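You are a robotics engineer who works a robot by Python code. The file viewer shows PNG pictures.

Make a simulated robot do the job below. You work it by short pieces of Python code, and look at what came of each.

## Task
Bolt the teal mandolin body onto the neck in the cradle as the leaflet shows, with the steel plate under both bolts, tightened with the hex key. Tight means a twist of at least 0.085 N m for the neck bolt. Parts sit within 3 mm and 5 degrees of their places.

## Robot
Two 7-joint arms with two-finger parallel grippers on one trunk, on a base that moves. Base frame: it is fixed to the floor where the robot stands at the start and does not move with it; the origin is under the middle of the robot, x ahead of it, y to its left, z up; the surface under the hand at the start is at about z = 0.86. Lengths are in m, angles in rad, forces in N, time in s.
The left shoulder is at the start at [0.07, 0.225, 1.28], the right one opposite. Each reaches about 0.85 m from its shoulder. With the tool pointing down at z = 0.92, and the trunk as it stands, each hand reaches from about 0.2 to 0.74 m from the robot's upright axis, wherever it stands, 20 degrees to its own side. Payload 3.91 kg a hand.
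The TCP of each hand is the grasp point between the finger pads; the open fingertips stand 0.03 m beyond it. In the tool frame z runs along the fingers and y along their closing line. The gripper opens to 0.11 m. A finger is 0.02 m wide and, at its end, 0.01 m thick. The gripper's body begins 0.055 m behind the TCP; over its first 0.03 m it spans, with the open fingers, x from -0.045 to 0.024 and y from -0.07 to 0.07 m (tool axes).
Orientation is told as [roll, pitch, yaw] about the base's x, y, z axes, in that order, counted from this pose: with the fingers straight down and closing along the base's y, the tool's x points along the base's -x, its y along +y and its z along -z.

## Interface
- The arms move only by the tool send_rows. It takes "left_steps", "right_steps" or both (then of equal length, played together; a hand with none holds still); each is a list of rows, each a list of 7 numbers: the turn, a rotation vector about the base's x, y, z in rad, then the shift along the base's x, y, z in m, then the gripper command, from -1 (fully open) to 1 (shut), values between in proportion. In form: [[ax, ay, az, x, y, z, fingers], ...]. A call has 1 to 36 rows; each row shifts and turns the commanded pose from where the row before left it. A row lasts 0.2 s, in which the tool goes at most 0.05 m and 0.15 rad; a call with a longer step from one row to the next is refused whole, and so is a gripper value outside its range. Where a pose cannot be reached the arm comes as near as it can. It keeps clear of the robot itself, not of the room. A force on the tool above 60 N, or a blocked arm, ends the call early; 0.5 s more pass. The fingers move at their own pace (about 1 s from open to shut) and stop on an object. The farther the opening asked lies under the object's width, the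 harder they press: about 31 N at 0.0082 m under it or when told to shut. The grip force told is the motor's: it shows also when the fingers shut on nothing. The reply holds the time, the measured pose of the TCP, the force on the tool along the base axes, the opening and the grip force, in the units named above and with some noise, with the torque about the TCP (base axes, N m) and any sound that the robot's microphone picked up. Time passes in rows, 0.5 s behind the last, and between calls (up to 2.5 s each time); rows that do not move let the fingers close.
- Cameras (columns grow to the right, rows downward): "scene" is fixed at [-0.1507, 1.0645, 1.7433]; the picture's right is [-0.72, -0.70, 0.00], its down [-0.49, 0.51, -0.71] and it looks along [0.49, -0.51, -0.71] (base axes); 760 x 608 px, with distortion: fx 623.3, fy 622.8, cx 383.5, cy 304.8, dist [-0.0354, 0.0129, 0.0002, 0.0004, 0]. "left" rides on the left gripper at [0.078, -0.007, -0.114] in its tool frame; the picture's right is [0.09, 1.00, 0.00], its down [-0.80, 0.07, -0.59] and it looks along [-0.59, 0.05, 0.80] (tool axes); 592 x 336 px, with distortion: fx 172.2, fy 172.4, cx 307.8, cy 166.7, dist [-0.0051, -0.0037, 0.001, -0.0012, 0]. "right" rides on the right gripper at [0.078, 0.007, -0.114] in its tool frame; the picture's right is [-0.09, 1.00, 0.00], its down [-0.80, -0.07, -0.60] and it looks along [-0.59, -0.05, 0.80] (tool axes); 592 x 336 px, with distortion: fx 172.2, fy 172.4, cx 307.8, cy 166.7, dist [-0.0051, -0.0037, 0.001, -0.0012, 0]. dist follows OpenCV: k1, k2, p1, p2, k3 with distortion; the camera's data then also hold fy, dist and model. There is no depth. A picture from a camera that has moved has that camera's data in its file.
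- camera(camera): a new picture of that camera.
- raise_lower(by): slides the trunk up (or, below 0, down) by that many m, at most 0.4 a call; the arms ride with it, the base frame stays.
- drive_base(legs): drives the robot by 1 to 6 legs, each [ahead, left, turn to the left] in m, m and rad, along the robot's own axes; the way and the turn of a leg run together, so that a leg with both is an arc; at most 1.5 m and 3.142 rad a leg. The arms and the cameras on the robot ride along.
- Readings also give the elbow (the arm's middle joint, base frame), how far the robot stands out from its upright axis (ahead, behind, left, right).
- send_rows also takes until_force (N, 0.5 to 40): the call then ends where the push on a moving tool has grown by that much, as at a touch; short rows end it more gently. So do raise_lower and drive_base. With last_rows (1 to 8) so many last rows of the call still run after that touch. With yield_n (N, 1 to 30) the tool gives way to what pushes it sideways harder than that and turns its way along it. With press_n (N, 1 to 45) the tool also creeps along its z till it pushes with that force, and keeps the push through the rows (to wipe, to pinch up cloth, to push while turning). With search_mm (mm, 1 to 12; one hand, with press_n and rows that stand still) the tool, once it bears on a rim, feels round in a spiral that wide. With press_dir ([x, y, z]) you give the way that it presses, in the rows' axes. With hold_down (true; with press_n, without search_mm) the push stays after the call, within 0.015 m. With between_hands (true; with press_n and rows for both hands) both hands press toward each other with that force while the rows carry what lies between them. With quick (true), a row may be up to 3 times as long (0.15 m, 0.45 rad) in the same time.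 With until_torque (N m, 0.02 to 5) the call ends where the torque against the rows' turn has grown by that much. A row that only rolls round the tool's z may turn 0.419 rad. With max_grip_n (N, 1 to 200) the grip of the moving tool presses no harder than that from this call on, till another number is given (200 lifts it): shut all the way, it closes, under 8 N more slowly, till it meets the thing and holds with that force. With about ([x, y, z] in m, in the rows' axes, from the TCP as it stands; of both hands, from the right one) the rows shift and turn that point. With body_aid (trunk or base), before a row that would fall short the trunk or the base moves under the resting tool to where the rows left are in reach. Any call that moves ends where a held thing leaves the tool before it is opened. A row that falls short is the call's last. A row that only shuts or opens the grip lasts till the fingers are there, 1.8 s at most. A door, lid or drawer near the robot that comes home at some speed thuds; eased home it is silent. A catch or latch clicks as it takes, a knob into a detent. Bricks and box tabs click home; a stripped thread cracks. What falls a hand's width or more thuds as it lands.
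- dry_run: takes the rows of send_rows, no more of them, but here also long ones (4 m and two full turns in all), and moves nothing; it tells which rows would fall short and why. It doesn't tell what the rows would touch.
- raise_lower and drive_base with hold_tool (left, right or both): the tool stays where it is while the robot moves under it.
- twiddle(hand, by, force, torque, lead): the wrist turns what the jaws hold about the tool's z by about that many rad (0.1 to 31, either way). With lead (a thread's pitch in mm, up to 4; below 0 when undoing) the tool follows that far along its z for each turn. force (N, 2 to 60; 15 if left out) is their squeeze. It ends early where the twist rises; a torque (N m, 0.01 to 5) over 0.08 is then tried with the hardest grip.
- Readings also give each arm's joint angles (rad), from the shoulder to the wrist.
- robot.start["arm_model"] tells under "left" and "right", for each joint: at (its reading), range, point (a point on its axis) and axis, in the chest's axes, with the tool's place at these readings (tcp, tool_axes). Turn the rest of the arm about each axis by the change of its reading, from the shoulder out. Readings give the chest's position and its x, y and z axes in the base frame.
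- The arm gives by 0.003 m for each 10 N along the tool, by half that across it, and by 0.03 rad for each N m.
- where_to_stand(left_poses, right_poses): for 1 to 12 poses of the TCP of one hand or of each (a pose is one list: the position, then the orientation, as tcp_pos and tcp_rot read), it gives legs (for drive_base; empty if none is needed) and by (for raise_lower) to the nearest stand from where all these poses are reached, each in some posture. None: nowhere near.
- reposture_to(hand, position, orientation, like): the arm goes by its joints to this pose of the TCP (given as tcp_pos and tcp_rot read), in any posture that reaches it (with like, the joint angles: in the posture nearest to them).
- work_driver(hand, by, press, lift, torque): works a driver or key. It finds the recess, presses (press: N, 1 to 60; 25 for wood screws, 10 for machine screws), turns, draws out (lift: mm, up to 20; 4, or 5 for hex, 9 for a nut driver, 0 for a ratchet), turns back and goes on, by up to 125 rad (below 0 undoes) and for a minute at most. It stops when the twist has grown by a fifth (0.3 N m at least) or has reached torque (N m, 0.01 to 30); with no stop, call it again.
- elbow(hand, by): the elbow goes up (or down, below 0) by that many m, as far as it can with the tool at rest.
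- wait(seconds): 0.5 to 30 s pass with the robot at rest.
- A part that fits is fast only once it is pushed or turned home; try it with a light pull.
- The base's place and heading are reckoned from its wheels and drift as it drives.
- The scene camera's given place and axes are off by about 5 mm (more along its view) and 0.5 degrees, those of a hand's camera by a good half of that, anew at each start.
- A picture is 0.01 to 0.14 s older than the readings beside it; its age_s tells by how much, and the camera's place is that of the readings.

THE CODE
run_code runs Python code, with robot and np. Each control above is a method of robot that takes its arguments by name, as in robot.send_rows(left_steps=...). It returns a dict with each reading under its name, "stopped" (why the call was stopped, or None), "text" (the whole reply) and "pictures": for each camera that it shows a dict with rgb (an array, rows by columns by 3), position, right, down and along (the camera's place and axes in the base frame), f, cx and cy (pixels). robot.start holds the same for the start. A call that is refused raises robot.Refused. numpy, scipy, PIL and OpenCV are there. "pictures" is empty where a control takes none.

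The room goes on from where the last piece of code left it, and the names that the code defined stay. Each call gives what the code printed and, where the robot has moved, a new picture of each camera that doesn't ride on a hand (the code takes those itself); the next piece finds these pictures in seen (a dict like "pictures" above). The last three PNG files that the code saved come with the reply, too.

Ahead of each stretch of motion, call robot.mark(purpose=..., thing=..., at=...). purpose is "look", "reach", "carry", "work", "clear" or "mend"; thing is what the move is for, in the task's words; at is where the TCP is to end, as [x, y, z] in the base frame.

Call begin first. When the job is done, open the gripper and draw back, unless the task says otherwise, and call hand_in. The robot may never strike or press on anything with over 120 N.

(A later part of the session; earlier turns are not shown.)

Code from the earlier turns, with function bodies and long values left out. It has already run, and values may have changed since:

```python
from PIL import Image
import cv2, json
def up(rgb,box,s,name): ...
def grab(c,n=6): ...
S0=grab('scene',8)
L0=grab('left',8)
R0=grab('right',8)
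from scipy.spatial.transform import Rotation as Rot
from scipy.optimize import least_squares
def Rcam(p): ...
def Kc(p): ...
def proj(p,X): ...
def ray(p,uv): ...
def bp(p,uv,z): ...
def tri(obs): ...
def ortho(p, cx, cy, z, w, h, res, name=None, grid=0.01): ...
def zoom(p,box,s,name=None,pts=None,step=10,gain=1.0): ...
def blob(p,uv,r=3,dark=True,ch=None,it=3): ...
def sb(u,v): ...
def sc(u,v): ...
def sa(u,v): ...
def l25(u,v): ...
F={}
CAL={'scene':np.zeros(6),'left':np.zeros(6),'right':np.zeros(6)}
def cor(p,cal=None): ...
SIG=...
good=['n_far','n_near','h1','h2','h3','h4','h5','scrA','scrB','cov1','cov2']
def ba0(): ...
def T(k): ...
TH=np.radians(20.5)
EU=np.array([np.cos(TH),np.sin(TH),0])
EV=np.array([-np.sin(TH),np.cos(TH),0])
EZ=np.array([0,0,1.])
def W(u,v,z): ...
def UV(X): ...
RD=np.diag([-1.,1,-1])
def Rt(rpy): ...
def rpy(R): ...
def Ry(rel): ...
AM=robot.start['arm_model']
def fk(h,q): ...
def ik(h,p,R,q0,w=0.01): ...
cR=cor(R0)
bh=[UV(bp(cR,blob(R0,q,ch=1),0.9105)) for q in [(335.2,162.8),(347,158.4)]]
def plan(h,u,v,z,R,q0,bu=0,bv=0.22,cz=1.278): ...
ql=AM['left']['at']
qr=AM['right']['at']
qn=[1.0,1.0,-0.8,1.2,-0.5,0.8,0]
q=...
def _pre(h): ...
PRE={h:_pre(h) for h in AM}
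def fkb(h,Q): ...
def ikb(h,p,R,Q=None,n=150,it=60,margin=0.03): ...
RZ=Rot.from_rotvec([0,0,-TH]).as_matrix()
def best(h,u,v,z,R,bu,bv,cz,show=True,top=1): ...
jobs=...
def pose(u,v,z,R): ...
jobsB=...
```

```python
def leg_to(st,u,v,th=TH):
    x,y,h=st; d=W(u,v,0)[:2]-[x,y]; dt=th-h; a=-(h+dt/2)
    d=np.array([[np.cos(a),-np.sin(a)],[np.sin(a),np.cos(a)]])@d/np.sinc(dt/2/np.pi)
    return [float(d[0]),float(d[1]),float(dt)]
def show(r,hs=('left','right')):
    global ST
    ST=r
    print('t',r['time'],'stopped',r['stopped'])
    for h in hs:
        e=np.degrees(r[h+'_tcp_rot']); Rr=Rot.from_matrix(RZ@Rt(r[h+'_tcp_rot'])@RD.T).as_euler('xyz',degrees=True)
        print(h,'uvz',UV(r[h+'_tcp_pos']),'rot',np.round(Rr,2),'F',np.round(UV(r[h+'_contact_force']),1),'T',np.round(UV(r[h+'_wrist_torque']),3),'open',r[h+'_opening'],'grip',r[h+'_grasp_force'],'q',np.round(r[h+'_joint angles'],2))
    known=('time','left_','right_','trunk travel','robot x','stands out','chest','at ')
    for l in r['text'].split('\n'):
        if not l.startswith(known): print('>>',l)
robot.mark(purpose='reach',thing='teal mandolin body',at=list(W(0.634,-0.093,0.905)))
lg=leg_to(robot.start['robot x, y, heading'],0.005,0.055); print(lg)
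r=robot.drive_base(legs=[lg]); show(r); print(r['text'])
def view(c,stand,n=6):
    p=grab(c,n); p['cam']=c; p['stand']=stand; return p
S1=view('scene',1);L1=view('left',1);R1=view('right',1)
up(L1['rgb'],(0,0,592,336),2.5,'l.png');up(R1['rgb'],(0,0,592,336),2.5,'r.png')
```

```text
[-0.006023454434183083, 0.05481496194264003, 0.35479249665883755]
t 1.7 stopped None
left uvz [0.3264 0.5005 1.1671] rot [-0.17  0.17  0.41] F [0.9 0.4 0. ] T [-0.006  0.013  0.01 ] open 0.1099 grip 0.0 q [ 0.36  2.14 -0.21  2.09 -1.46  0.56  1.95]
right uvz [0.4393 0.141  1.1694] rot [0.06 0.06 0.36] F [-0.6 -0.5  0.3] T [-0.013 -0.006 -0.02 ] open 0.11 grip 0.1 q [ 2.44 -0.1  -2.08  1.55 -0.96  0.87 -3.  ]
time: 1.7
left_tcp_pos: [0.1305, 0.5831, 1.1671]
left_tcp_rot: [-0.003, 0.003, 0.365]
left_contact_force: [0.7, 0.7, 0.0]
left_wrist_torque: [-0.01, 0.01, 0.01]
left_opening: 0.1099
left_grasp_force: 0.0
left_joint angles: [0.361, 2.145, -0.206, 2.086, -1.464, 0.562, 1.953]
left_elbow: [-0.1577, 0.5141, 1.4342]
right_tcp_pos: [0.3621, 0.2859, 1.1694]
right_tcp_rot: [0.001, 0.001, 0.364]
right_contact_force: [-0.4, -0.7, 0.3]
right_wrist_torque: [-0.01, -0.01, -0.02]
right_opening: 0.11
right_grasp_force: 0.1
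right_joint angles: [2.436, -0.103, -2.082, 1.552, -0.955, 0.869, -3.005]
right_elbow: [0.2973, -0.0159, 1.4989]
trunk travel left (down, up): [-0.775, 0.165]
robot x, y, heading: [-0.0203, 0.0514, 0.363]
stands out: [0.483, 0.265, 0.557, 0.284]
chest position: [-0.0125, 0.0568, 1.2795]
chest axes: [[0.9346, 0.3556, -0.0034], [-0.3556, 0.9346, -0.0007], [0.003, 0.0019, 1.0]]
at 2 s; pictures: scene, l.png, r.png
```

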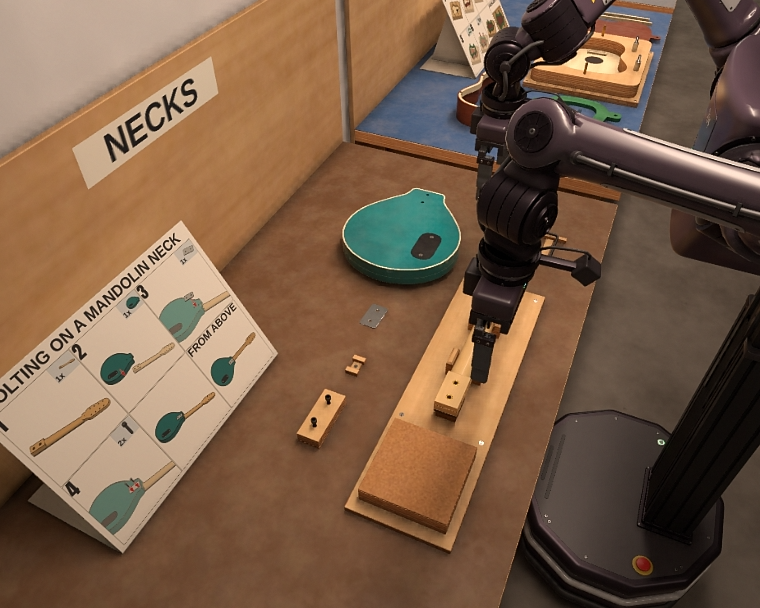

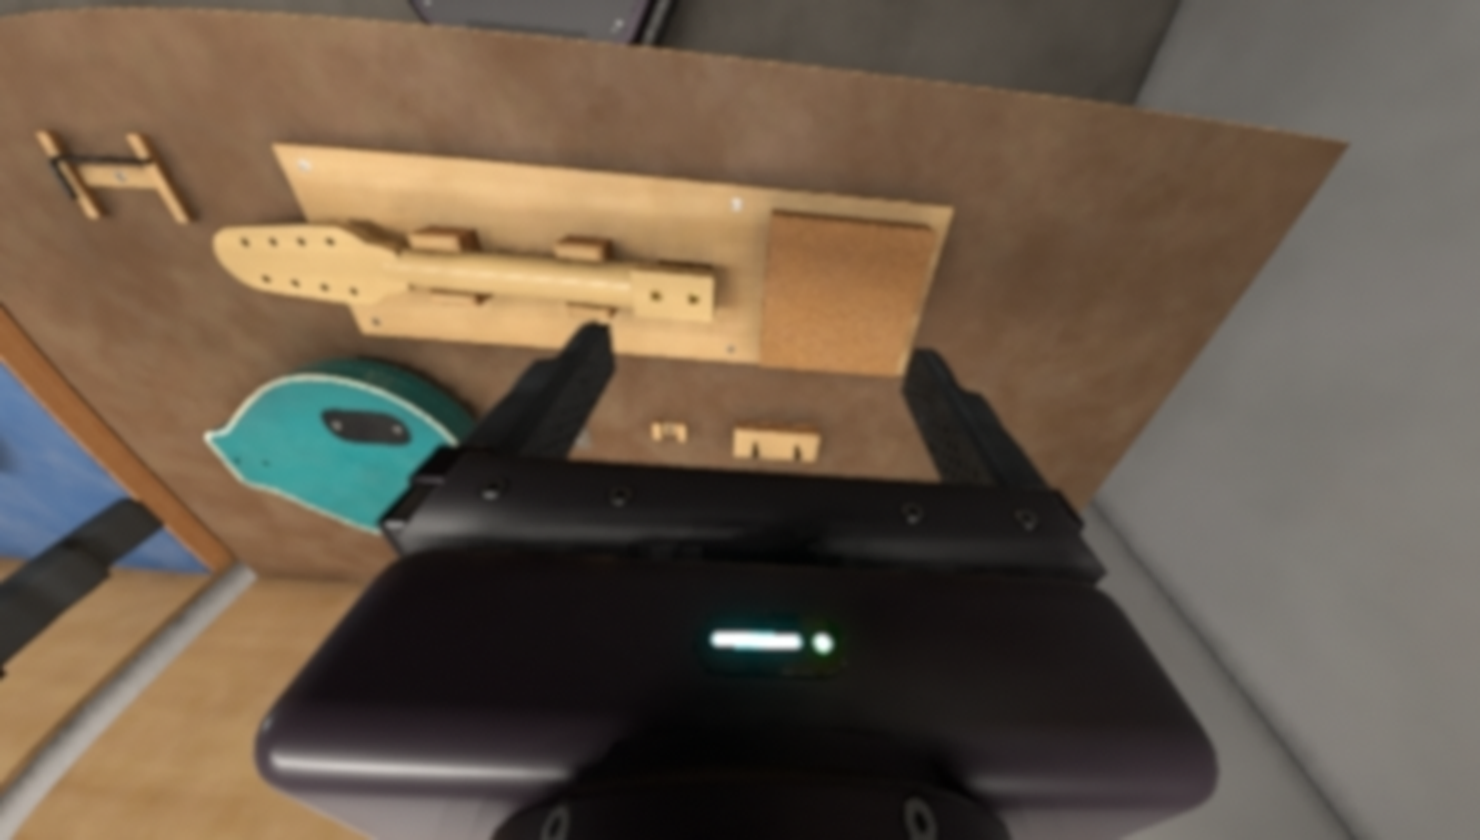

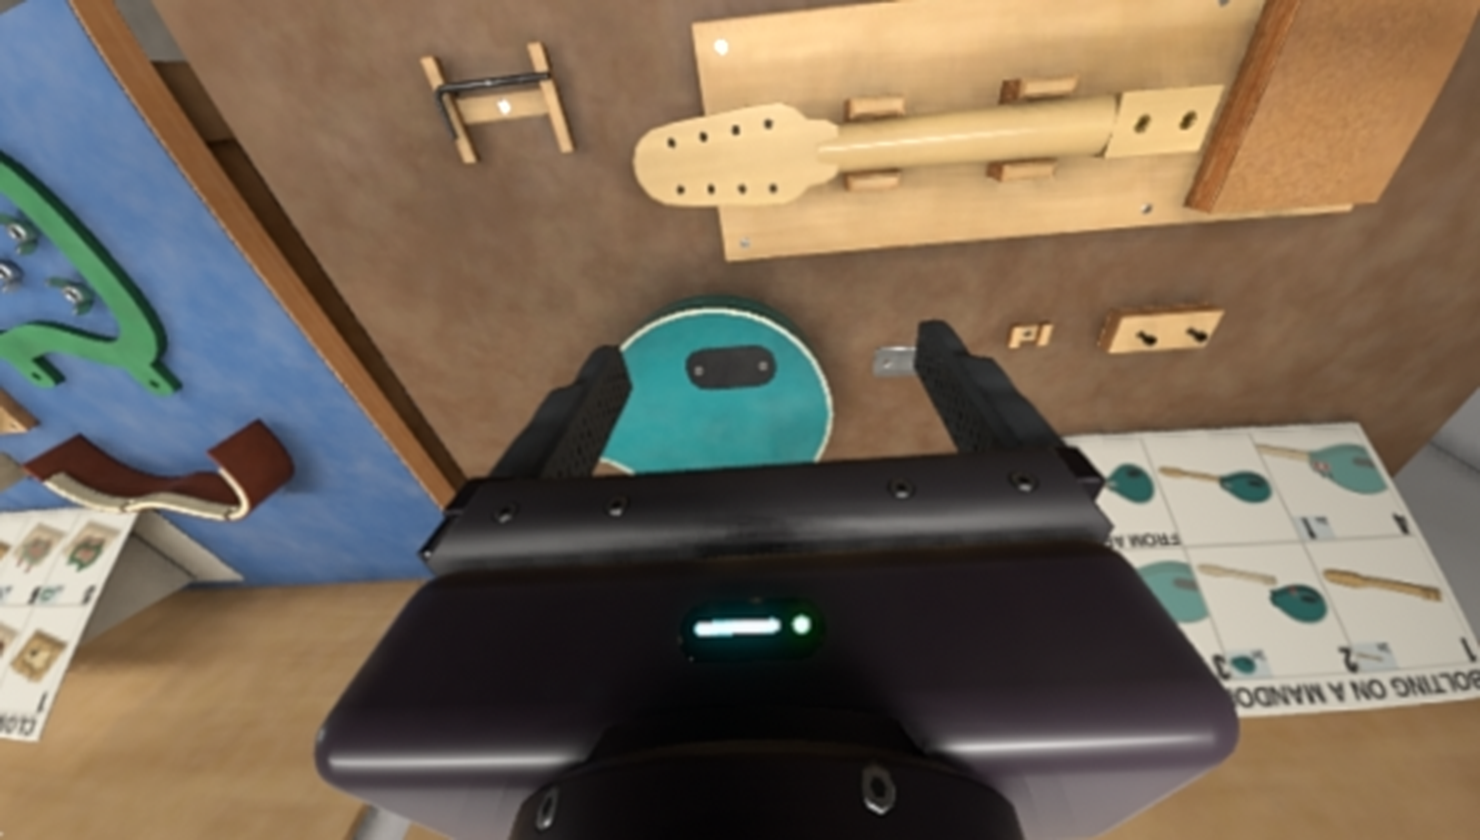

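```python
STAND={0:np.zeros(3),1:np.zeros(3)}
def Rz(a): return Rot.from_rotvec([0,0,a]).as_matrix()
def cor(p,cal=None,stand=None):
    c=(cal or CAL)[p['cam']]; R=Rcam(p); q=dict(p)
    pos=p['position']+c[:3]@R
    R2=Rot.from_rotvec(c[3:]).as_matrix()@R
    if p['cam']!='scene':
        s=(stand or STAND)[p['stand']]; Z=Rz(s[2]); pos=Z@pos+[s[0],s[1],0]; R2=R2@Z.T
    q['position']=pos; q['right'],q['down'],q['along']=R2
    return q
def toR(X,k): s=STAND[k]; return Rz(-s[2])@(np.array(X)-[s[0],s[1],0])
def toW(X,k): s=STAND[k]; return Rz(s[2])@np.array(X)+[s[0],s[1],0]
OBS={k:[(p,np.array(uv,float),0.2 if k in good else 0.6) for p,uv in o] for k,o in F.items() if not k.startswith('key')}
PT={k:T(k)[0] for k in OBS}
PT['bh1']=W(*bh[0]);PT['bh2']=W(*bh[1])
OBS['bh1']=[(R0,blob(R0,(335.2,162.8),ch=1),0.2)];OBS['bh2']=[(R0,blob(R0,(347,158.4),ch=1),0.2)]
for i,(a,b,c) in enumerate([((928,517),(475,188),(385.6,4.3)),((916,555),(501,176),None),((903,595),(527,163),None)]):
    k='h%d'%(6+i); OBS[k]=[(S0,blob(S0,sb(*a)),0.2),(L0,blob(L0,l25(*b)),0.2)]; PT[k]=tri([(cor(p),uv) for p,uv,s in OBS[k]])[0]
HS=['h%d'%i for i in range(1,9)]
SAMEZ=[('scrA','scrB'),('pl1','pl2'),('n_far','n_near'),('scrKey','scrRest'),('bh1','bh2'),('cov1','cov2')]+[('h1',k) for k in HS[1:]]
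def add(p,names,r=3,sig=0.2):
    c=cor(p); out=[]
    for k in names:
        uv0=proj(c,PT[k])[0]
        uv=blob(p,uv0,r,dark=not k.startswith('cov'),ch=(1 if k.startswith('bh') else 0 if k.startswith('scr') else None),it=5)
        OBS[k]=[o for o in OBS[k] if o[0] is not p]+[(p,uv,sig)]; out.append((k,np.round(uv-uv0,1).tolist()))
    print(p['cam'],out)
EXTRA=[]
def ba(verbose=True):
    names=list(OBS); ix={k:i for i,k in enumerate(names)}; views={}
    for k in names:
        for p,uv,s in OBS[k]: views.setdefault(id(p),[p,[],[],[]]); V=views[id(p)]; V[1].append(ix[k]);V[2].append(uv);V[3].append(s)
    sk=[k for k in STAND if k>0]; n0=18+3*len(sk)
    def unpack(v):
        cal={c:v[6*i:6*i+6] for i,c in enumerate(CAL)}; st={0:np.zeros(3)}; st.update({k:v[18+3*i:21+3*i] for i,k in enumerate(sk)})
        return cal,st,v[n0:].reshape(-1,3)
    def res(v):
        cal,st,X=unpack(v); r=[]
        for p,I,uv,s in views.values(): r.append(((proj(cor(p,cal,st),X[I])-np.array(uv))/np.array(s)[:,None]).ravel())
        for c in cal: r.append(cal[c]/SIG[c])
        for k in sk: r.append(st[k]/0.01)
        r.append([(X[ix[a],2]-X[ix[b],2])/0.0003 for a,b in SAMEZ])
        d=dict(zip(names,X))
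        for f in EXTRA: r.append(np.ravel(f(cal,st,d)))
        return np.concatenate(r)
    v0=np.concatenate([CAL[c] for c in CAL]+[STAND[k] for k in sk]+[PT[k] for k in names])
    s=least_squares(res,v0,x_scale=0.001,loss='soft_l1',f_scale=1.5,max_nfev=30)
    cal,st,X=unpack(s.x); CAL.update(cal);STAND.update(st);PT.update(dict(zip(names,X)))
    if verbose:
        print('cost %.1f n %d'%(s.cost,len(s.fun))); print(CAL); print(STAND)
        print([(p['cam'],p['stand'],round(float(np.sqrt(((proj(cor(p),X[I])-np.array(uv))**2).mean())),2)) for p,I,uv,s_ in views.values()])
add(S1,['bh1','bh2','cov1','cov2'],r=2.5)
add(R1,HS+['n_far','n_near','scrA','scrB','cov1','cov2'])
add(L1,HS+['n_far','n_near','scrA','scrB','cov1','cov2','bh1','bh2'])
ba()
for k in ['bh1','bh2','cov1','n_far','n_near','pl1','pl2','b1','b2','cork1','h1']: print(k,UV(PT[k]))
print('wall',UV(bp(cor(L1),[l25(1180,0),l25(1137,103)],0)),'corner',UV(bp(cor(L1),[l25(1348,143)],0.857)))
def cur(h): return np.array(ST[h+'_tcp_pos']),Rt(ST[h+'_tcp_rot'])
def gcmd(w): return float(np.clip(1-2*w/0.11,-1,1))
def rows_from(Ps,Rs,G):
    return [list(map(float,np.r_[Rot.from_matrix(Rs[i+1]@Rs[i].T).as_rotvec(),Ps[i+1]-Ps[i],G[i]])) for i in range(len(Ps)-1)]
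def ease(n,ramp=3):
    w=np.minimum(1,np.minimum(np.arange(n)+.6,np.arange(n)[::-1]+.6)/ramp); return np.r_[0,np.cumsum(w)/w.sum()]
def line(h,p1,R1,g,n=None,spin=0,via=None,ramp=3,vmax=0.04,start=None):
    p0,R0_=start or cur(h); rv=Rot.from_matrix(Rz(-spin)@R1@R0_.T).as_rotvec()
    C=[p0]+list(via or [])+[np.array(p1)]
    def bez(t):
        Q=np.array(C)
        while len(Q)>1: Q=Q[:-1]*(1-t)+Q[1:]*t
        return Q[0]
    m=n or 1
    while True:
        s=ease(m,ramp); Ps=[bez(t) for t in s]; Rs=[Rz(spin*t)@Rot.from_rotvec(rv*t).as_matrix()@R0_ for t in s]
        rows=rows_from(Ps,Rs,[g]*m); A=np.array(rows)
        if n or (np.linalg.norm(A[:,:3],axis=1).max()<0.145 and np.linalg.norm(A[:,3:6],axis=1).max()<vmax): return rows
        m+=1
rl=line('left',W(0.634,0.215,1.0),Ry(-90),-1,n=35)
rr=line('right',W(0.634,-0.105,1.0),Ry(90),-1,n=35,spin=-1.5*np.pi)
print(np.abs(np.array(rr)[:,2]).max())
print(robot.dry_run(left_steps=rl,right_steps=rr)['text'])
```

```text
scene [('bh1', [0.2, -0.1]), ('bh2', [0.2, -0.1]), ('cov1', [-0.1, -0.0]), ('cov2', [-0.1, -0.1])]
right [('h1', [0.2, 1.0]), ('h2', [-0.0, 0.7]), ('h3', [-0.0, 0.9]), ('h4', [0.1, 0.6]), ('h5', [-0.0, 0.9]), ('h6', [0.4, 1.1]), ('h7', [0.0, 0.9]), ('h8', [0.0, 0.8]), ('n_far', [-0.1, -0.3]), ('n_near', [-0.2, -0.0]), ('scrA', [-0.0, 0.7]), ('scrB', [0.0, 0.1]), ('cov1', [0.4, 0.7]), ('cov2', [0.3, 1.0])]
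left [('h1', [2.0, 0.7]), ('h2', [1.8, 0.7]), ('h3', [1.7, 0.9]), ('h4', [1.7, 0.7]), ('h5', [2.2, 0.9]), ('h6', [2.0, 1.1]), ('h7', [2.0, 0.8]), ('h8', [1.8, 0.7]), ('n_far', [0.9, 0.6]), ('n_near', [0.8, 0.7]), ('scrA', [1.5, 0.5]), ('scrB', [0.7, 0.3]), ('cov1', [1.3, 0.4]), ('cov2', [1.6, 0.8]), ('bh1', [1.1, 0.4]), ('bh2', [1.1, 0.6])]
cost 39.9 n 250
{'scene': array([-0.0025,  0.0053,  0.0121, -0.0137,  0.0036, -0.0019]), 'left': array([ 0.0023,  0.0014, -0.0009, -0.0002,  0.0036,  0.0014]), 'right': array([-0.004 , -0.    , -0.0015,  0.0065, -0.0042,  0.0016])}
{0: array([0., 0., 0.]), 1: array([-0.0021, -0.0014, -0.0035])}
[('scene', 0, 0.14), ('left', 0, 0.24), ('right', 1, 0.2), ('left', 1, 0.14), ('right', 0, 0.18), ('scene', 1, 0.07)]
bh1 [ 0.6322 -0.0884  0.9169]
bh2 [ 0.6323 -0.0563  0.9169]
cov1 [0.5691 0.1165 0.9148]
n_far [0.3932 0.4056 0.9176]
n_near [0.3932 0.4377 0.9175]
pl1 [0.6054 0.2515 0.8636]
pl2 [0.6072 0.2839 0.8636]
b1 [0.5814 0.5036 0.8972]
b2 [0.5816 0.5531 0.8967]
cork1 [0.4625 0.4995 0.9014]
h1 [0.4098 0.0667 0.9116]
wall [[-0.0242  1.3663  0.    ]
 [ 0.1635  1.375   0.    ]] corner [0.2258 0.9835 0.857 ]
0.14654024788612574
left hand would fall short: row 26, 27, 28, 29, 30, 31, 32, 33, 34 (row 26: joint 1, 2 at its end (1 is at the shoulder); short by 0.007 m and 0.017 rad; another posture of the arm reaches the last pose; with body_aid the robot looks for a place from which the rows are in reach)
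at 2 s; pictures: scene
```

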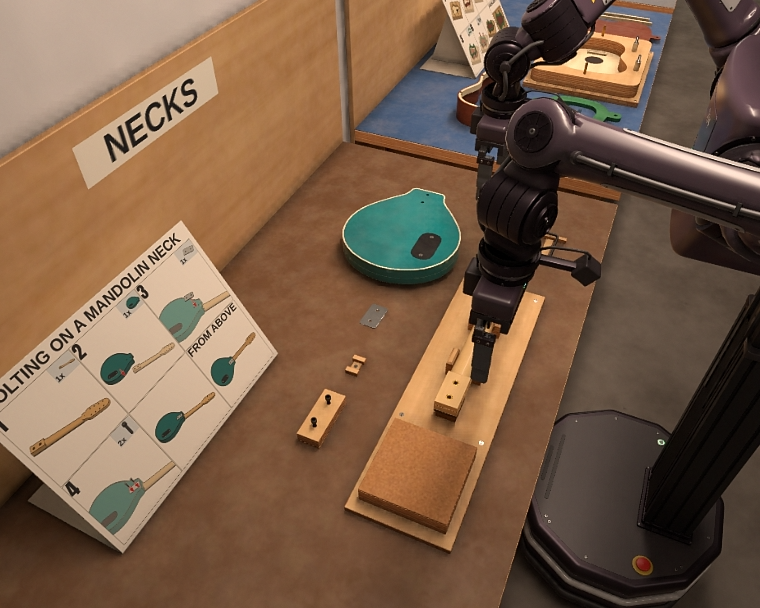

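```python
pr=W(0.634,-0.10,1.0); pl=W(0.634,0.222,1.02)
robot.mark(purpose='reach',thing='teal mandolin body (neck stub)',at=list(pr))
r=robot.send_rows(right_steps=line('right',pr,Ry(90),-1,n=35,spin=-1.5*np.pi)); show(r)
robot.mark(purpose='reach',thing='teal mandolin body (tail)',at=list(pl))
r=robot.reposture_to(hand='left',position=list(pl),orientation=list(rpy(Ry(-90))),like=[1.8,0.15,-2.2,0.95,-1.15,0.55,0.85]); show(r)
S2=view('scene',1);L2=view('left',1);R2=view('right',1)
up(L2['rgb'],(0,0,592,336),2.5,'l.png');up(R2['rgb'],(0,0,592,336),2.5,'r.png')
```

```text
t 9.7 stopped None
left uvz [0.3255 0.5024 1.166 ] rot [-0.29  0.06  0.41] F [-0.6  0.3 -0.2] T [ 0.006 -0.013 -0.02 ] open 0.1099 grip 0.1 q [ 0.37  2.14 -0.22  2.09 -1.46  0.56  1.95]
right uvz [ 0.6325 -0.1009  1.0003] rot [-0.23 -0.17 89.85] F [0.7 0.6 0.6] T [ 0.022  0.002 -0.02 ] open 0.11 grip 0.1 q [ 1.72  0.25 -2.02  0.91 -1.33  0.36  0.68]
>> right joints allow a turn about the tool's z of: [2.443, -4.014]
t 14.8 stopped None
left uvz [0.6349 0.222  1.0183] rot [ -0.23   0.06 -89.89] F [-0.1 -0.3 -0.5] T [-0.019  0.007  0.01 ] open 0.1099 grip 0.1 q [ 1.84  0.22 -2.2   0.96 -1.24  0.53  0.75]
right uvz [ 0.6334 -0.101   0.9984] rot [-0.11 -0.17 89.85] F [ 0.1 -0.5  0.3] T [-0.007 -0.019  0.   ] open 0.11 grip 0.0 q [ 1.74  0.25 -2.05  0.94 -1.3   0.39  0.71]
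at 15 s; pictures: scene, l.png, r.png
```

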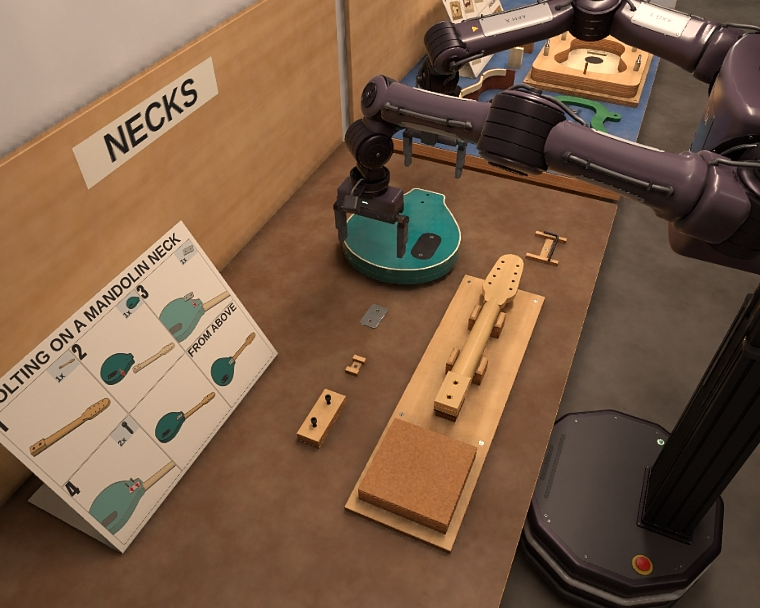

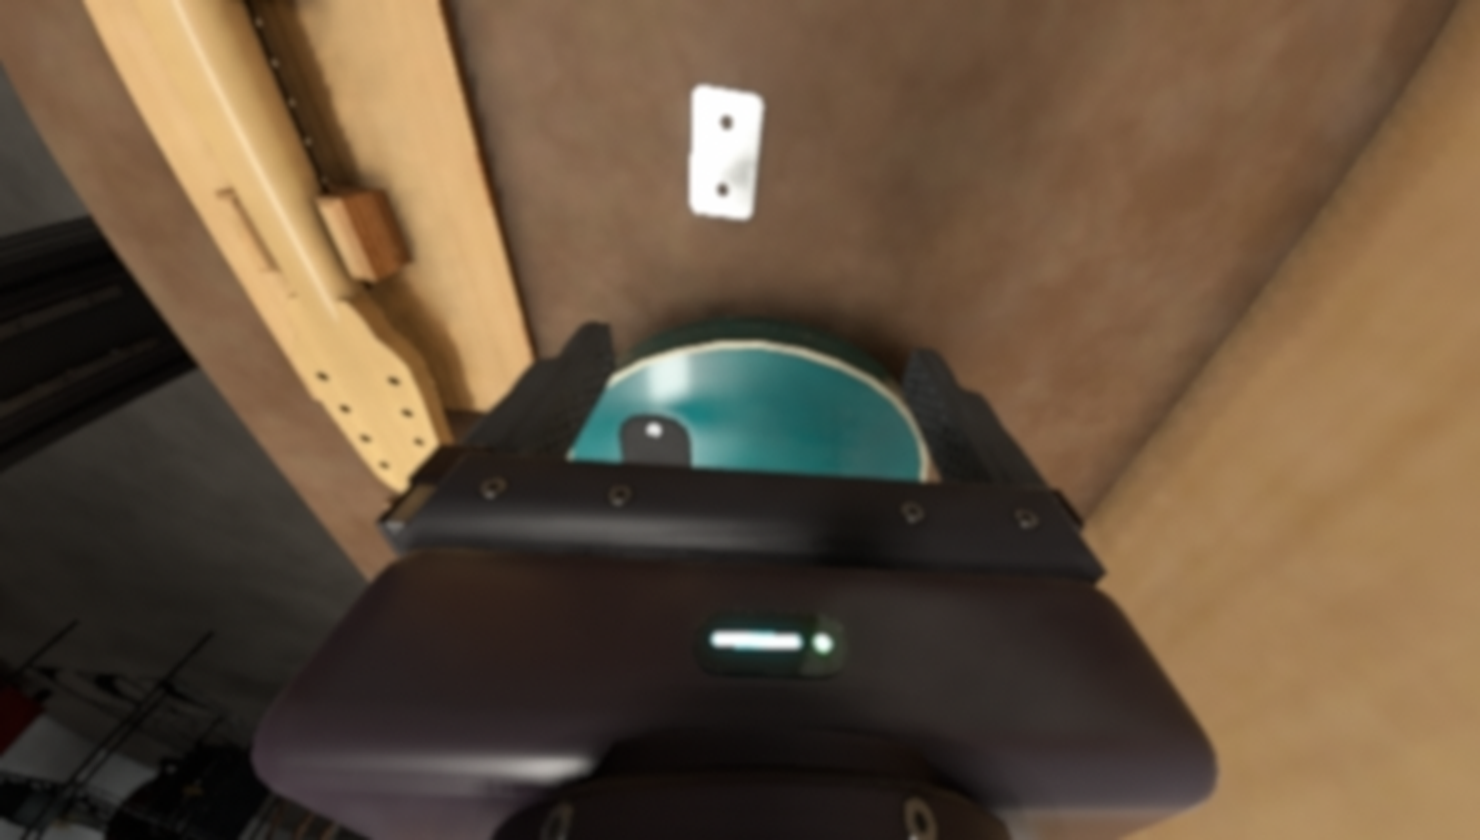

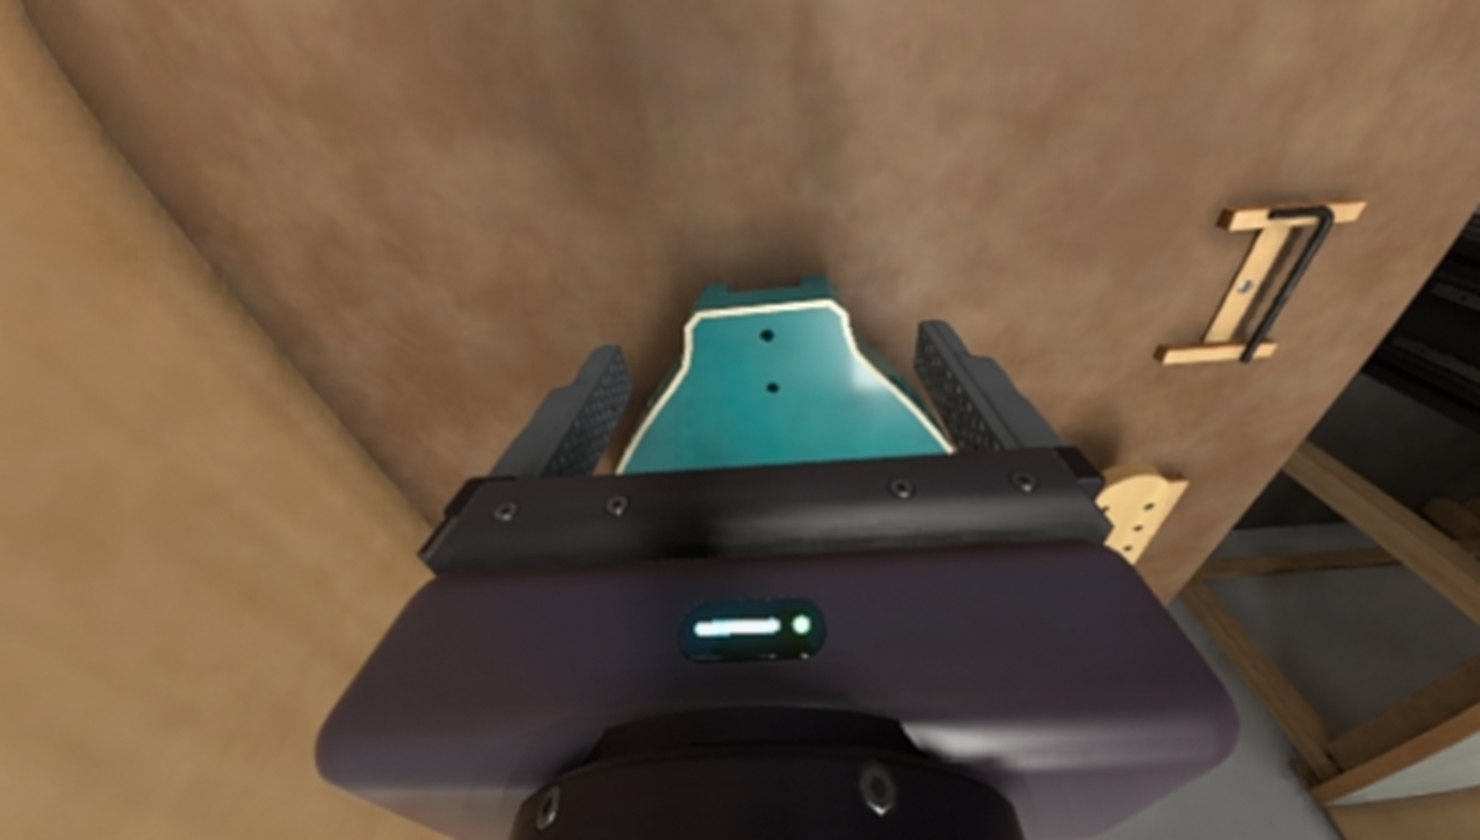

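```python
add(R2,['bh1','bh2'],r=3.5,sig=0.15)
add(L2,HS+['cov1'],r=3,sig=0.3); add(L2,['pl1','pl2'],r=4,sig=0.2)
OBS['scrKey'].append((R2,np.array(l25(1245,287)),0.5))
ba()
for k in ['bh1','bh2','cov1','n_far','n_near','pl1','pl2','b1','b2','cork1','h1','scrKey']: print(k,UV(PT[k]))
print('floor',UV(bp(cor(R2),[l25(1330,790),l25(1200,575),l25(1290,460),l25(1470,610),l25(1300,770)],0)))
print(UV(ray(cor(R2),[l25(1330,790),l25(1200,575),l25(1290,460),l25(1470,610),l25(1300,770)])))
def orthoUV(p,u,v,z,w,h,res,name=None,grid=0.01,gain=1.0,k=None,pts=None):
    nu=int(w/res);nv=int(h/res)
    V=v+w/2-(np.arange(nu))*res; U=u+h/2-(np.arange(nv))*res
    VV,UU=np.meshgrid(V,U); X=UU.reshape(-1,1)*EU+VV.reshape(-1,1)*EV+z*EZ
    if k is not None: X=X@Rz(STAND[k][2]).T+[STAND[k][0],STAND[k][1],0]
    uv=proj(cor(p),X).astype(np.float32)
    im=cv2.remap(p['rgb'],uv[:,0].reshape(nv,nu),uv[:,1].reshape(nv,nu),cv2.INTER_CUBIC)
    if gain!=1: im=(255*(im/255.)**(1/gain)).astype(np.uint8)
    if grid:
        gu=np.arange(np.ceil((u-h/2)/grid),(u+h/2)/grid)*grid; gv=np.arange(np.ceil((v-w/2)/grid),(v+w/2)/grid)*grid
        for a in gu:
            y=int(round((u+h/2-a)/res)); cv2.putText(im,'%.3f'%a,(2,y+4),0,0.4,(255,255,0),1)
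            for b in gv: cv2.circle(im,(int(round((v+w/2-b)/res)),y),1,(255,0,255),-1)
        for b in gv: cv2.putText(im,'%.3f'%b,(int((v+w/2-b)/res)-18,14),0,0.4,(255,255,0),1)
    for q in (pts if pts is not None else []): cv2.drawMarker(im,(int(round((v+w/2-q[1])/res)),int(round((u+h/2-q[0])/res))),(255,0,0),cv2.MARKER_CROSS,12,1)
    if name: Image.fromarray(im).save(name)
    return im
zt=PT['bh1'][2]
orthoUV(R2,0.634,-0.08,zt,0.12,0.14,0.00015,'a.png',k=1)
orthoUV(L2,0.634,0.17,zt,0.12,0.2,0.0002,'b.png',k=1)
orthoUV(S1,0.634,0.045,zt,0.34,0.28,0.0003,'c.png',grid=0.02,k=1)
print([UV(toR(PT[k],1)) for k in ('bh1','bh2')])
```

```text
right [('bh1', [-2.9, 1.3]), ('bh2', [-2.6, 0.7])]
left [('h1', [-1.7, 2.0]), ('h2', [-3.8, -0.6]), ('h3', [-3.8, -0.7]), ('h4', [-4.2, -0.9]), ('h5', [-3.9, -0.5]), ('h6', [-4.2, -0.5]), ('h7', [-4.4, -0.8]), ('h8', [-4.8, -0.8]), ('cov1', [-1.9, -1.2])]
left [('pl1', [-1.5, -1.9]), ('pl2', [-1.9, -1.6])]
cost 76.0 n 278
{'scene': array([-0.0033,  0.0034,  0.0068, -0.0083,  0.0033,  0.0059]), 'left': array([ 0.0051,  0.0011,  0.    , -0.0077,  0.0026,  0.0053]), 'right': array([ 0.0002,  0.0001, -0.0014,  0.0011, -0.0019,  0.006 ])}
{0: array([0., 0., 0.]), 1: array([-0.0014, -0.0014, -0.0021])}
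[('scene', 0, 0.17), ('left', 0, 0.36), ('right', 1, 0.19), ('left', 1, 0.16), ('right', 0, 0.21), ('left', 1, 0.67), ('right', 1, 0.15), ('scene', 1, 0.07)]
bh1 [ 0.6333 -0.0853  0.9133]
bh2 [ 0.6331 -0.0533  0.9132]
cov1 [0.5687 0.1202 0.9123]
n_far [0.3909 0.4085 0.9164]
n_near [0.3909 0.4406 0.9163]
pl1 [0.6055 0.2559 0.86  ]
pl2 [0.6067 0.2879 0.86  ]
b1 [0.5793 0.5076 0.8941]
b2 [0.5794 0.5572 0.8936]
cork1 [0.46   0.5029 0.8994]
h1 [0.4091 0.0699 0.911 ]
scrKey [ 0.3443 -0.0682  0.8619]
floor [[-4.5238  5.7683  0.    ]
 [-1.1522  1.6852  0.    ]
 [-1.1243  0.9869  0.    ]
 [-2.8578  2.2043  0.    ]
 [-3.6749  4.9361  0.    ]]
[[-0.6477  0.7489 -0.1403]
 [-0.6323  0.6652 -0.3971]
 [-0.7343  0.4913 -0.4685]
 [-0.7974  0.5467 -0.2553]
 [-0.6343  0.7554 -0.1645]]
[array([ 0.6353, -0.0831,  0.9133]), array([ 0.6351, -0.0512,  0.9132])]
at 15 s; pictures: a.png, b.png, c.png
```

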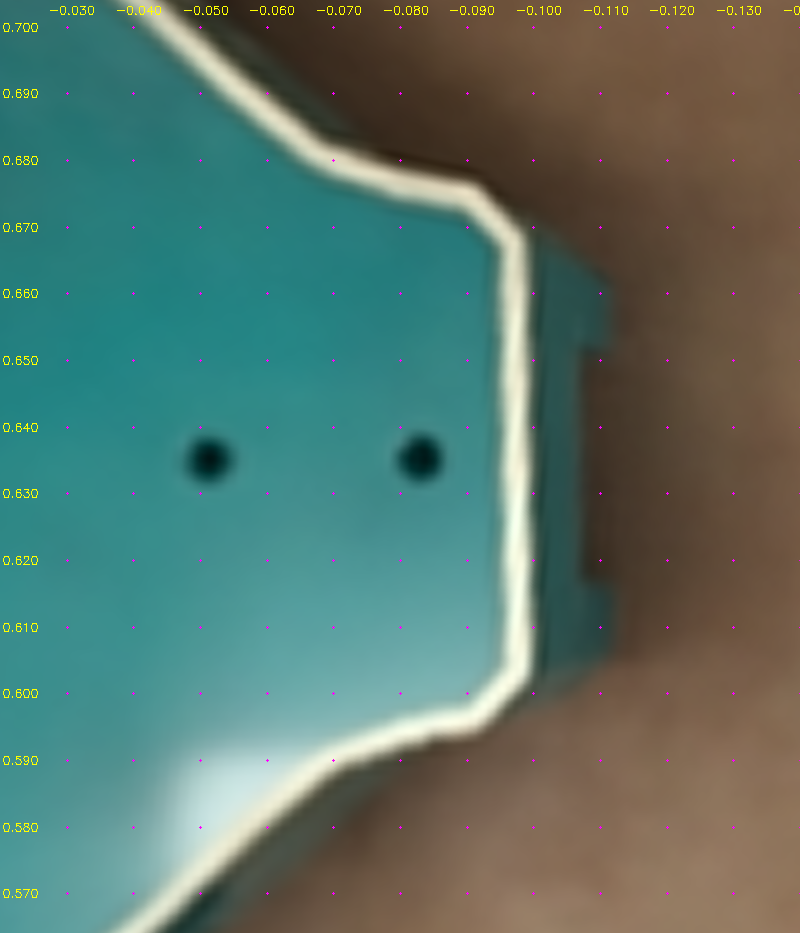

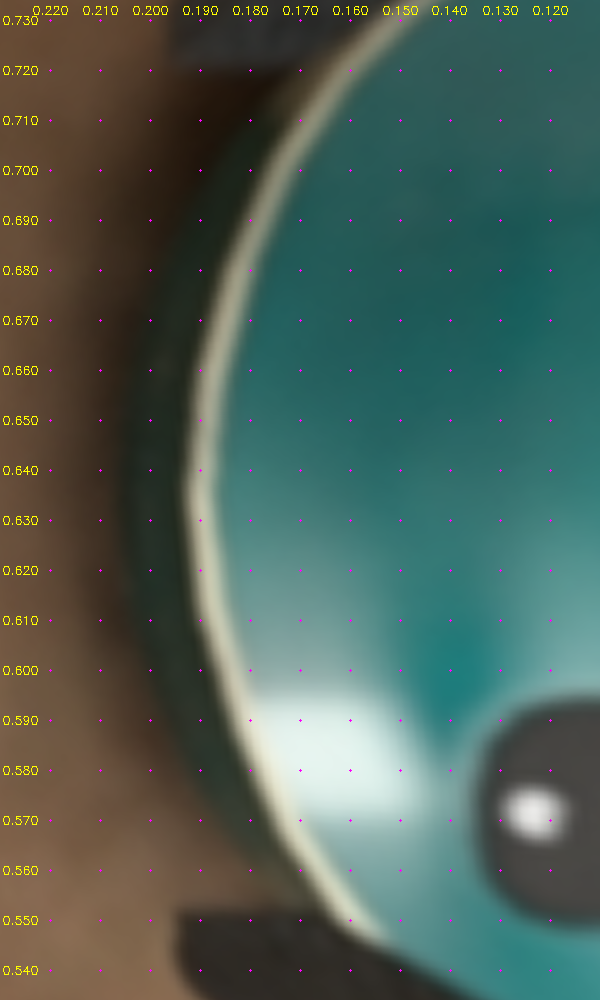

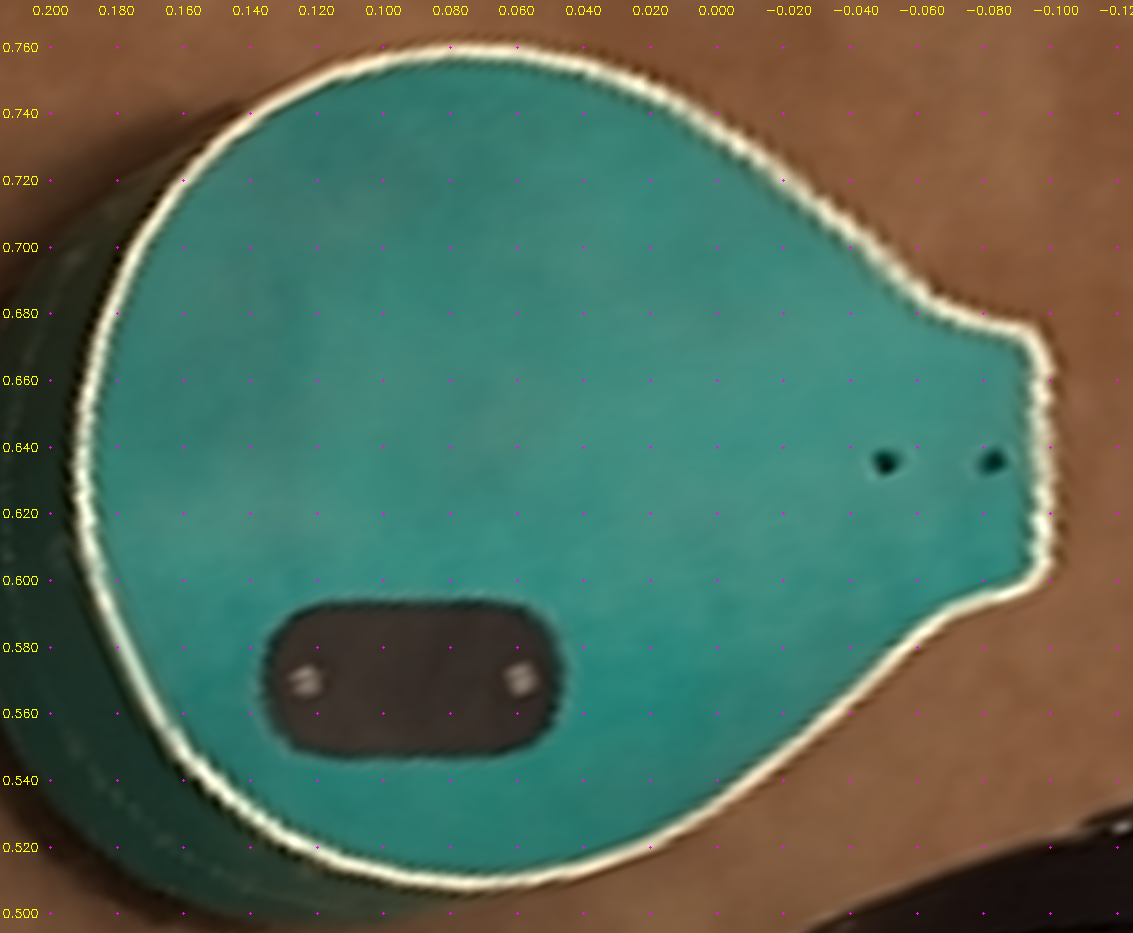

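```python
OBS['h1']=[o for o in OBS['h1'] if o[0] is not L2]; add(L2,['h1'],sig=0.3); ba()
print([UV(toR(PT[k],1)) for k in ('bh1','bh2')])
pr=W(0.6352,-0.090,0.908); pl=W(0.6345,0.198,0.908)
robot.mark(purpose='reach',thing='teal mandolin body',at=list(pr))
rl=line('left',pl,Ry(-90),-1,n=9,via=[W(0.6345,0.203,0.97)]); rr=line('right',pr,Ry(90),-1,n=9,via=[W(0.6352,-0.091,0.96)])
r=robot.send_rows(left_steps=rl,right_steps=rr); show(r)
S3=view('scene',1);L3=view('left',1);R3=view('right',1)
up(L3['rgb'],(0,0,592,336),2.5,'l.png');up(R3['rgb'],(0,0,592,336),2.5,'r.png')
```

```text
left [('h1', [1.8, 2.4])]
cost 76.0 n 278
{'scene': array([-0.0033,  0.0034,  0.0068, -0.0083,  0.0033,  0.0059]), 'left': array([ 0.0051,  0.0011,  0.    , -0.0077,  0.0026,  0.0053]), 'right': array([ 0.0002,  0.0001, -0.0014,  0.0011, -0.0019,  0.006 ])}
{0: array([0., 0., 0.]), 1: array([-0.0014, -0.0014, -0.0021])}
[('scene', 0, 0.17), ('left', 0, 0.36), ('right', 1, 0.19), ('left', 1, 0.16), ('right', 0, 0.21), ('left', 1, 0.67), ('right', 1, 0.15), ('scene', 1, 0.07)]
[array([ 0.6353, -0.0831,  0.9133]), array([ 0.6351, -0.0512,  0.9132])]
t 17.6 stopped None
left uvz [0.6342 0.198  0.91  ] rot [  0.4   -0.34 -90.  ] F [-0.5 -0.4  0.9] T [0.014 0.037 0.01 ] open 0.1099 grip 0.0 q [ 1.6   0.12 -2.2   0.82 -1.09  0.44  0.79]
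right uvz [ 0.634  -0.0887  0.9094] rot [-0.06  0.34 89.79] F [-0.4  0.5  0.5] T [ 0.015 -0.016 -0.01 ] open 0.11 grip 0.0 q [ 1.56  0.16 -2.09  0.78 -1.18  0.34  0.71]
>> left joints allow a turn about the tool's z of: [4.014, -2.618]
>> right joints allow a turn about the tool's z of: [2.618, -4.014]
at 18 s; pictures: scene, l.png, r.png
```

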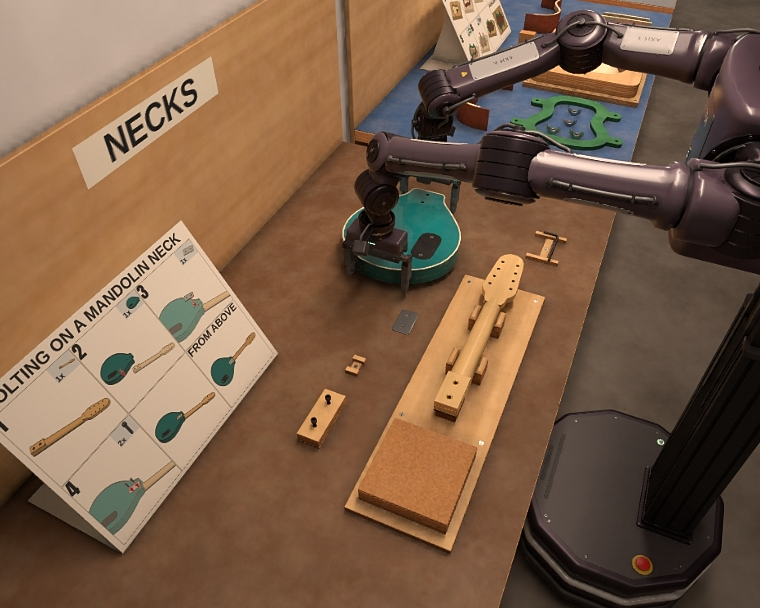

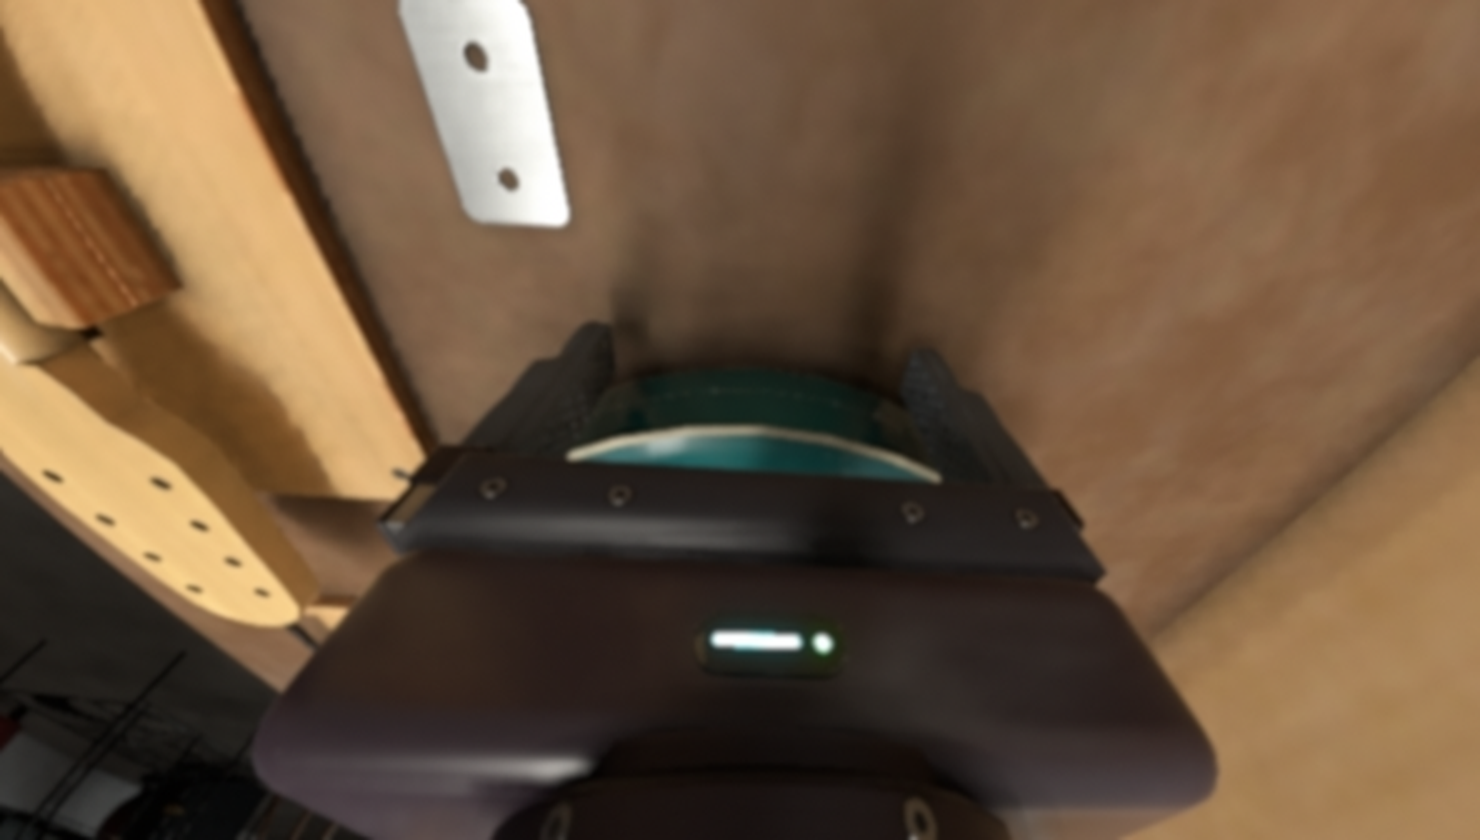

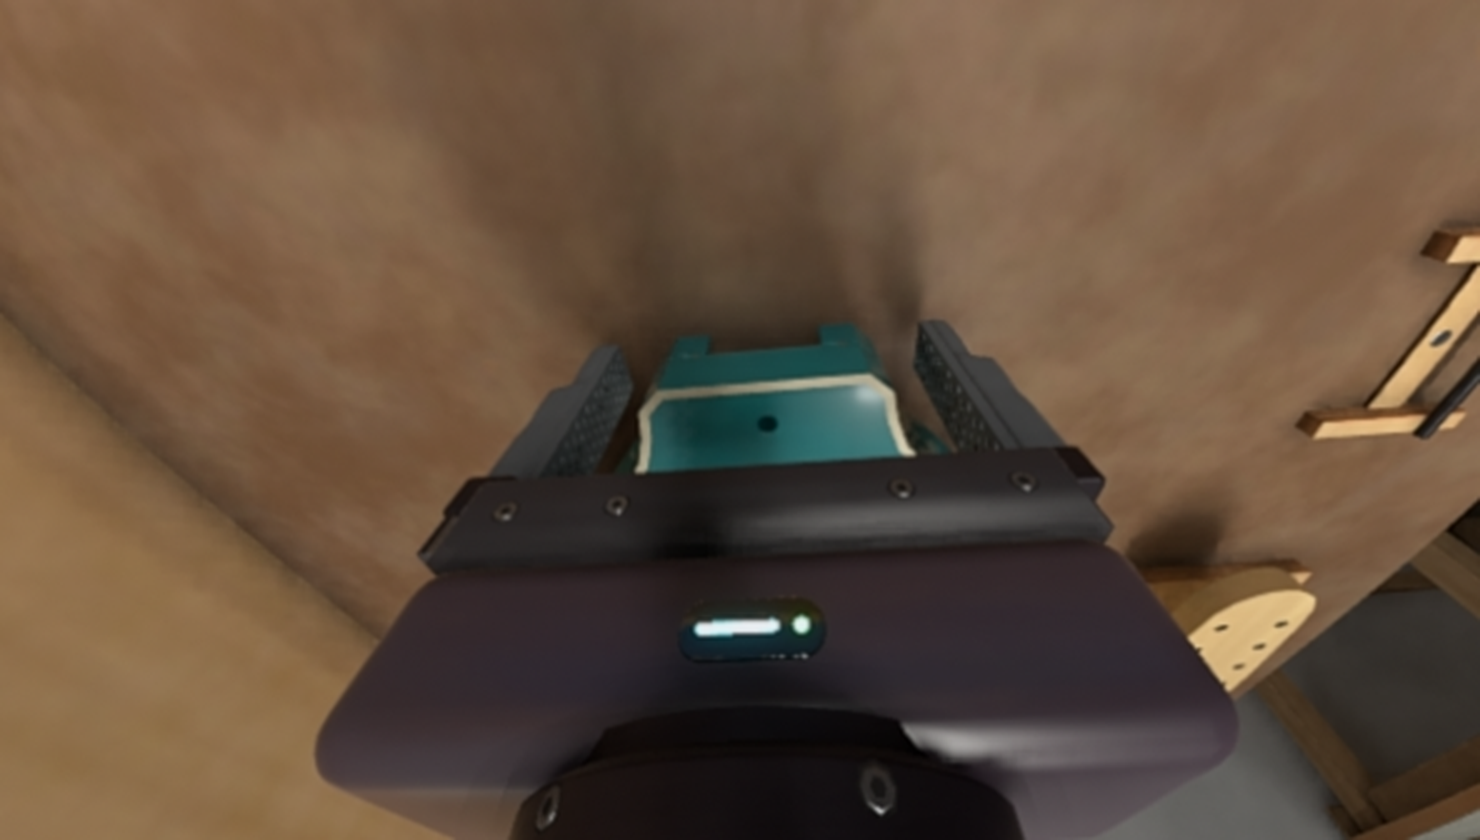

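```python
OBS['h1']=[o for o in OBS['h1'] if o[0] is not L2]
add(R3,['bh1'],r=6,sig=0.15)
ba()
print([UV(toR(PT[k],1)) for k in ('bh1','bh2')])
print('plate now',UV(bp(cor(L3),[l25(475,56),l25(508,179)],0.860)))
def row(d=(0,0,0),g=0,a=(0,0,0)): return list(map(float,np.r_[W(*a),W(*d),g]))
robot.mark(purpose='reach',thing='teal mandolin body',at=list(pr))
rr=[row((0.0005,0,0),1)]+[row(g=1)]*4
rl=[row((0,0,0),-1)]*2+[row((0,-0.002,0),-1)]*3
r=robot.send_rows(left_steps=rl,right_steps=rr); show(r)
```

```text
right [('bh1', [-0.1, 0.4])]
cost 58.8 n 278
{'scene': array([-0.0036,  0.0035,  0.0061, -0.0086,  0.0035,  0.0045]), 'left': array([ 0.0054,  0.001 , -0.0001, -0.0065,  0.0031,  0.0044]), 'right': array([ 0.0006, -0.0006, -0.002 ,  0.0034, -0.0008,  0.005 ])}
{0: array([0., 0., 0.]), 1: array([-0.0011, -0.0014, -0.0018])}
[('scene', 0, 0.17), ('left', 0, 0.36), ('right', 1, 0.19), ('left', 1, 0.16), ('right', 0, 0.21), ('left', 1, 0.2), ('right', 1, 0.15), ('scene', 1, 0.07), ('right', 1, 0.05)]
[array([ 0.6352, -0.0835,  0.9136]), array([ 0.635 , -0.0515,  0.9135])]
plate now [[0.5426 0.2778 0.86  ]
 [0.5439 0.2454 0.86  ]]
t 19.4 stopped None
left uvz [0.6333 0.1914 0.9104] rot [  0.4   -0.23 -89.89] F [0.2 0.2 0.7] T [-0.029 -0.021  0.01 ] open 0.1099 grip 0.0 q [ 1.6   0.11 -2.2   0.81 -1.1   0.43  0.79]
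right uvz [ 0.6357 -0.0893  0.9094] rot [ 0.06  0.17 89.97] F [-1.5 -1.1 -0.1] T [ 0.032 -0.172  0.09 ] open 0.0857 grip 30.8 q [ 1.56  0.15 -2.09  0.76 -1.18  0.35  0.7 ]
>> left joints allow a turn about the tool's z of: [4.014, -2.618]
>> right joints allow a turn about the tool's z of: [2.618, -4.014]
at 19 s; pictures: scene
```

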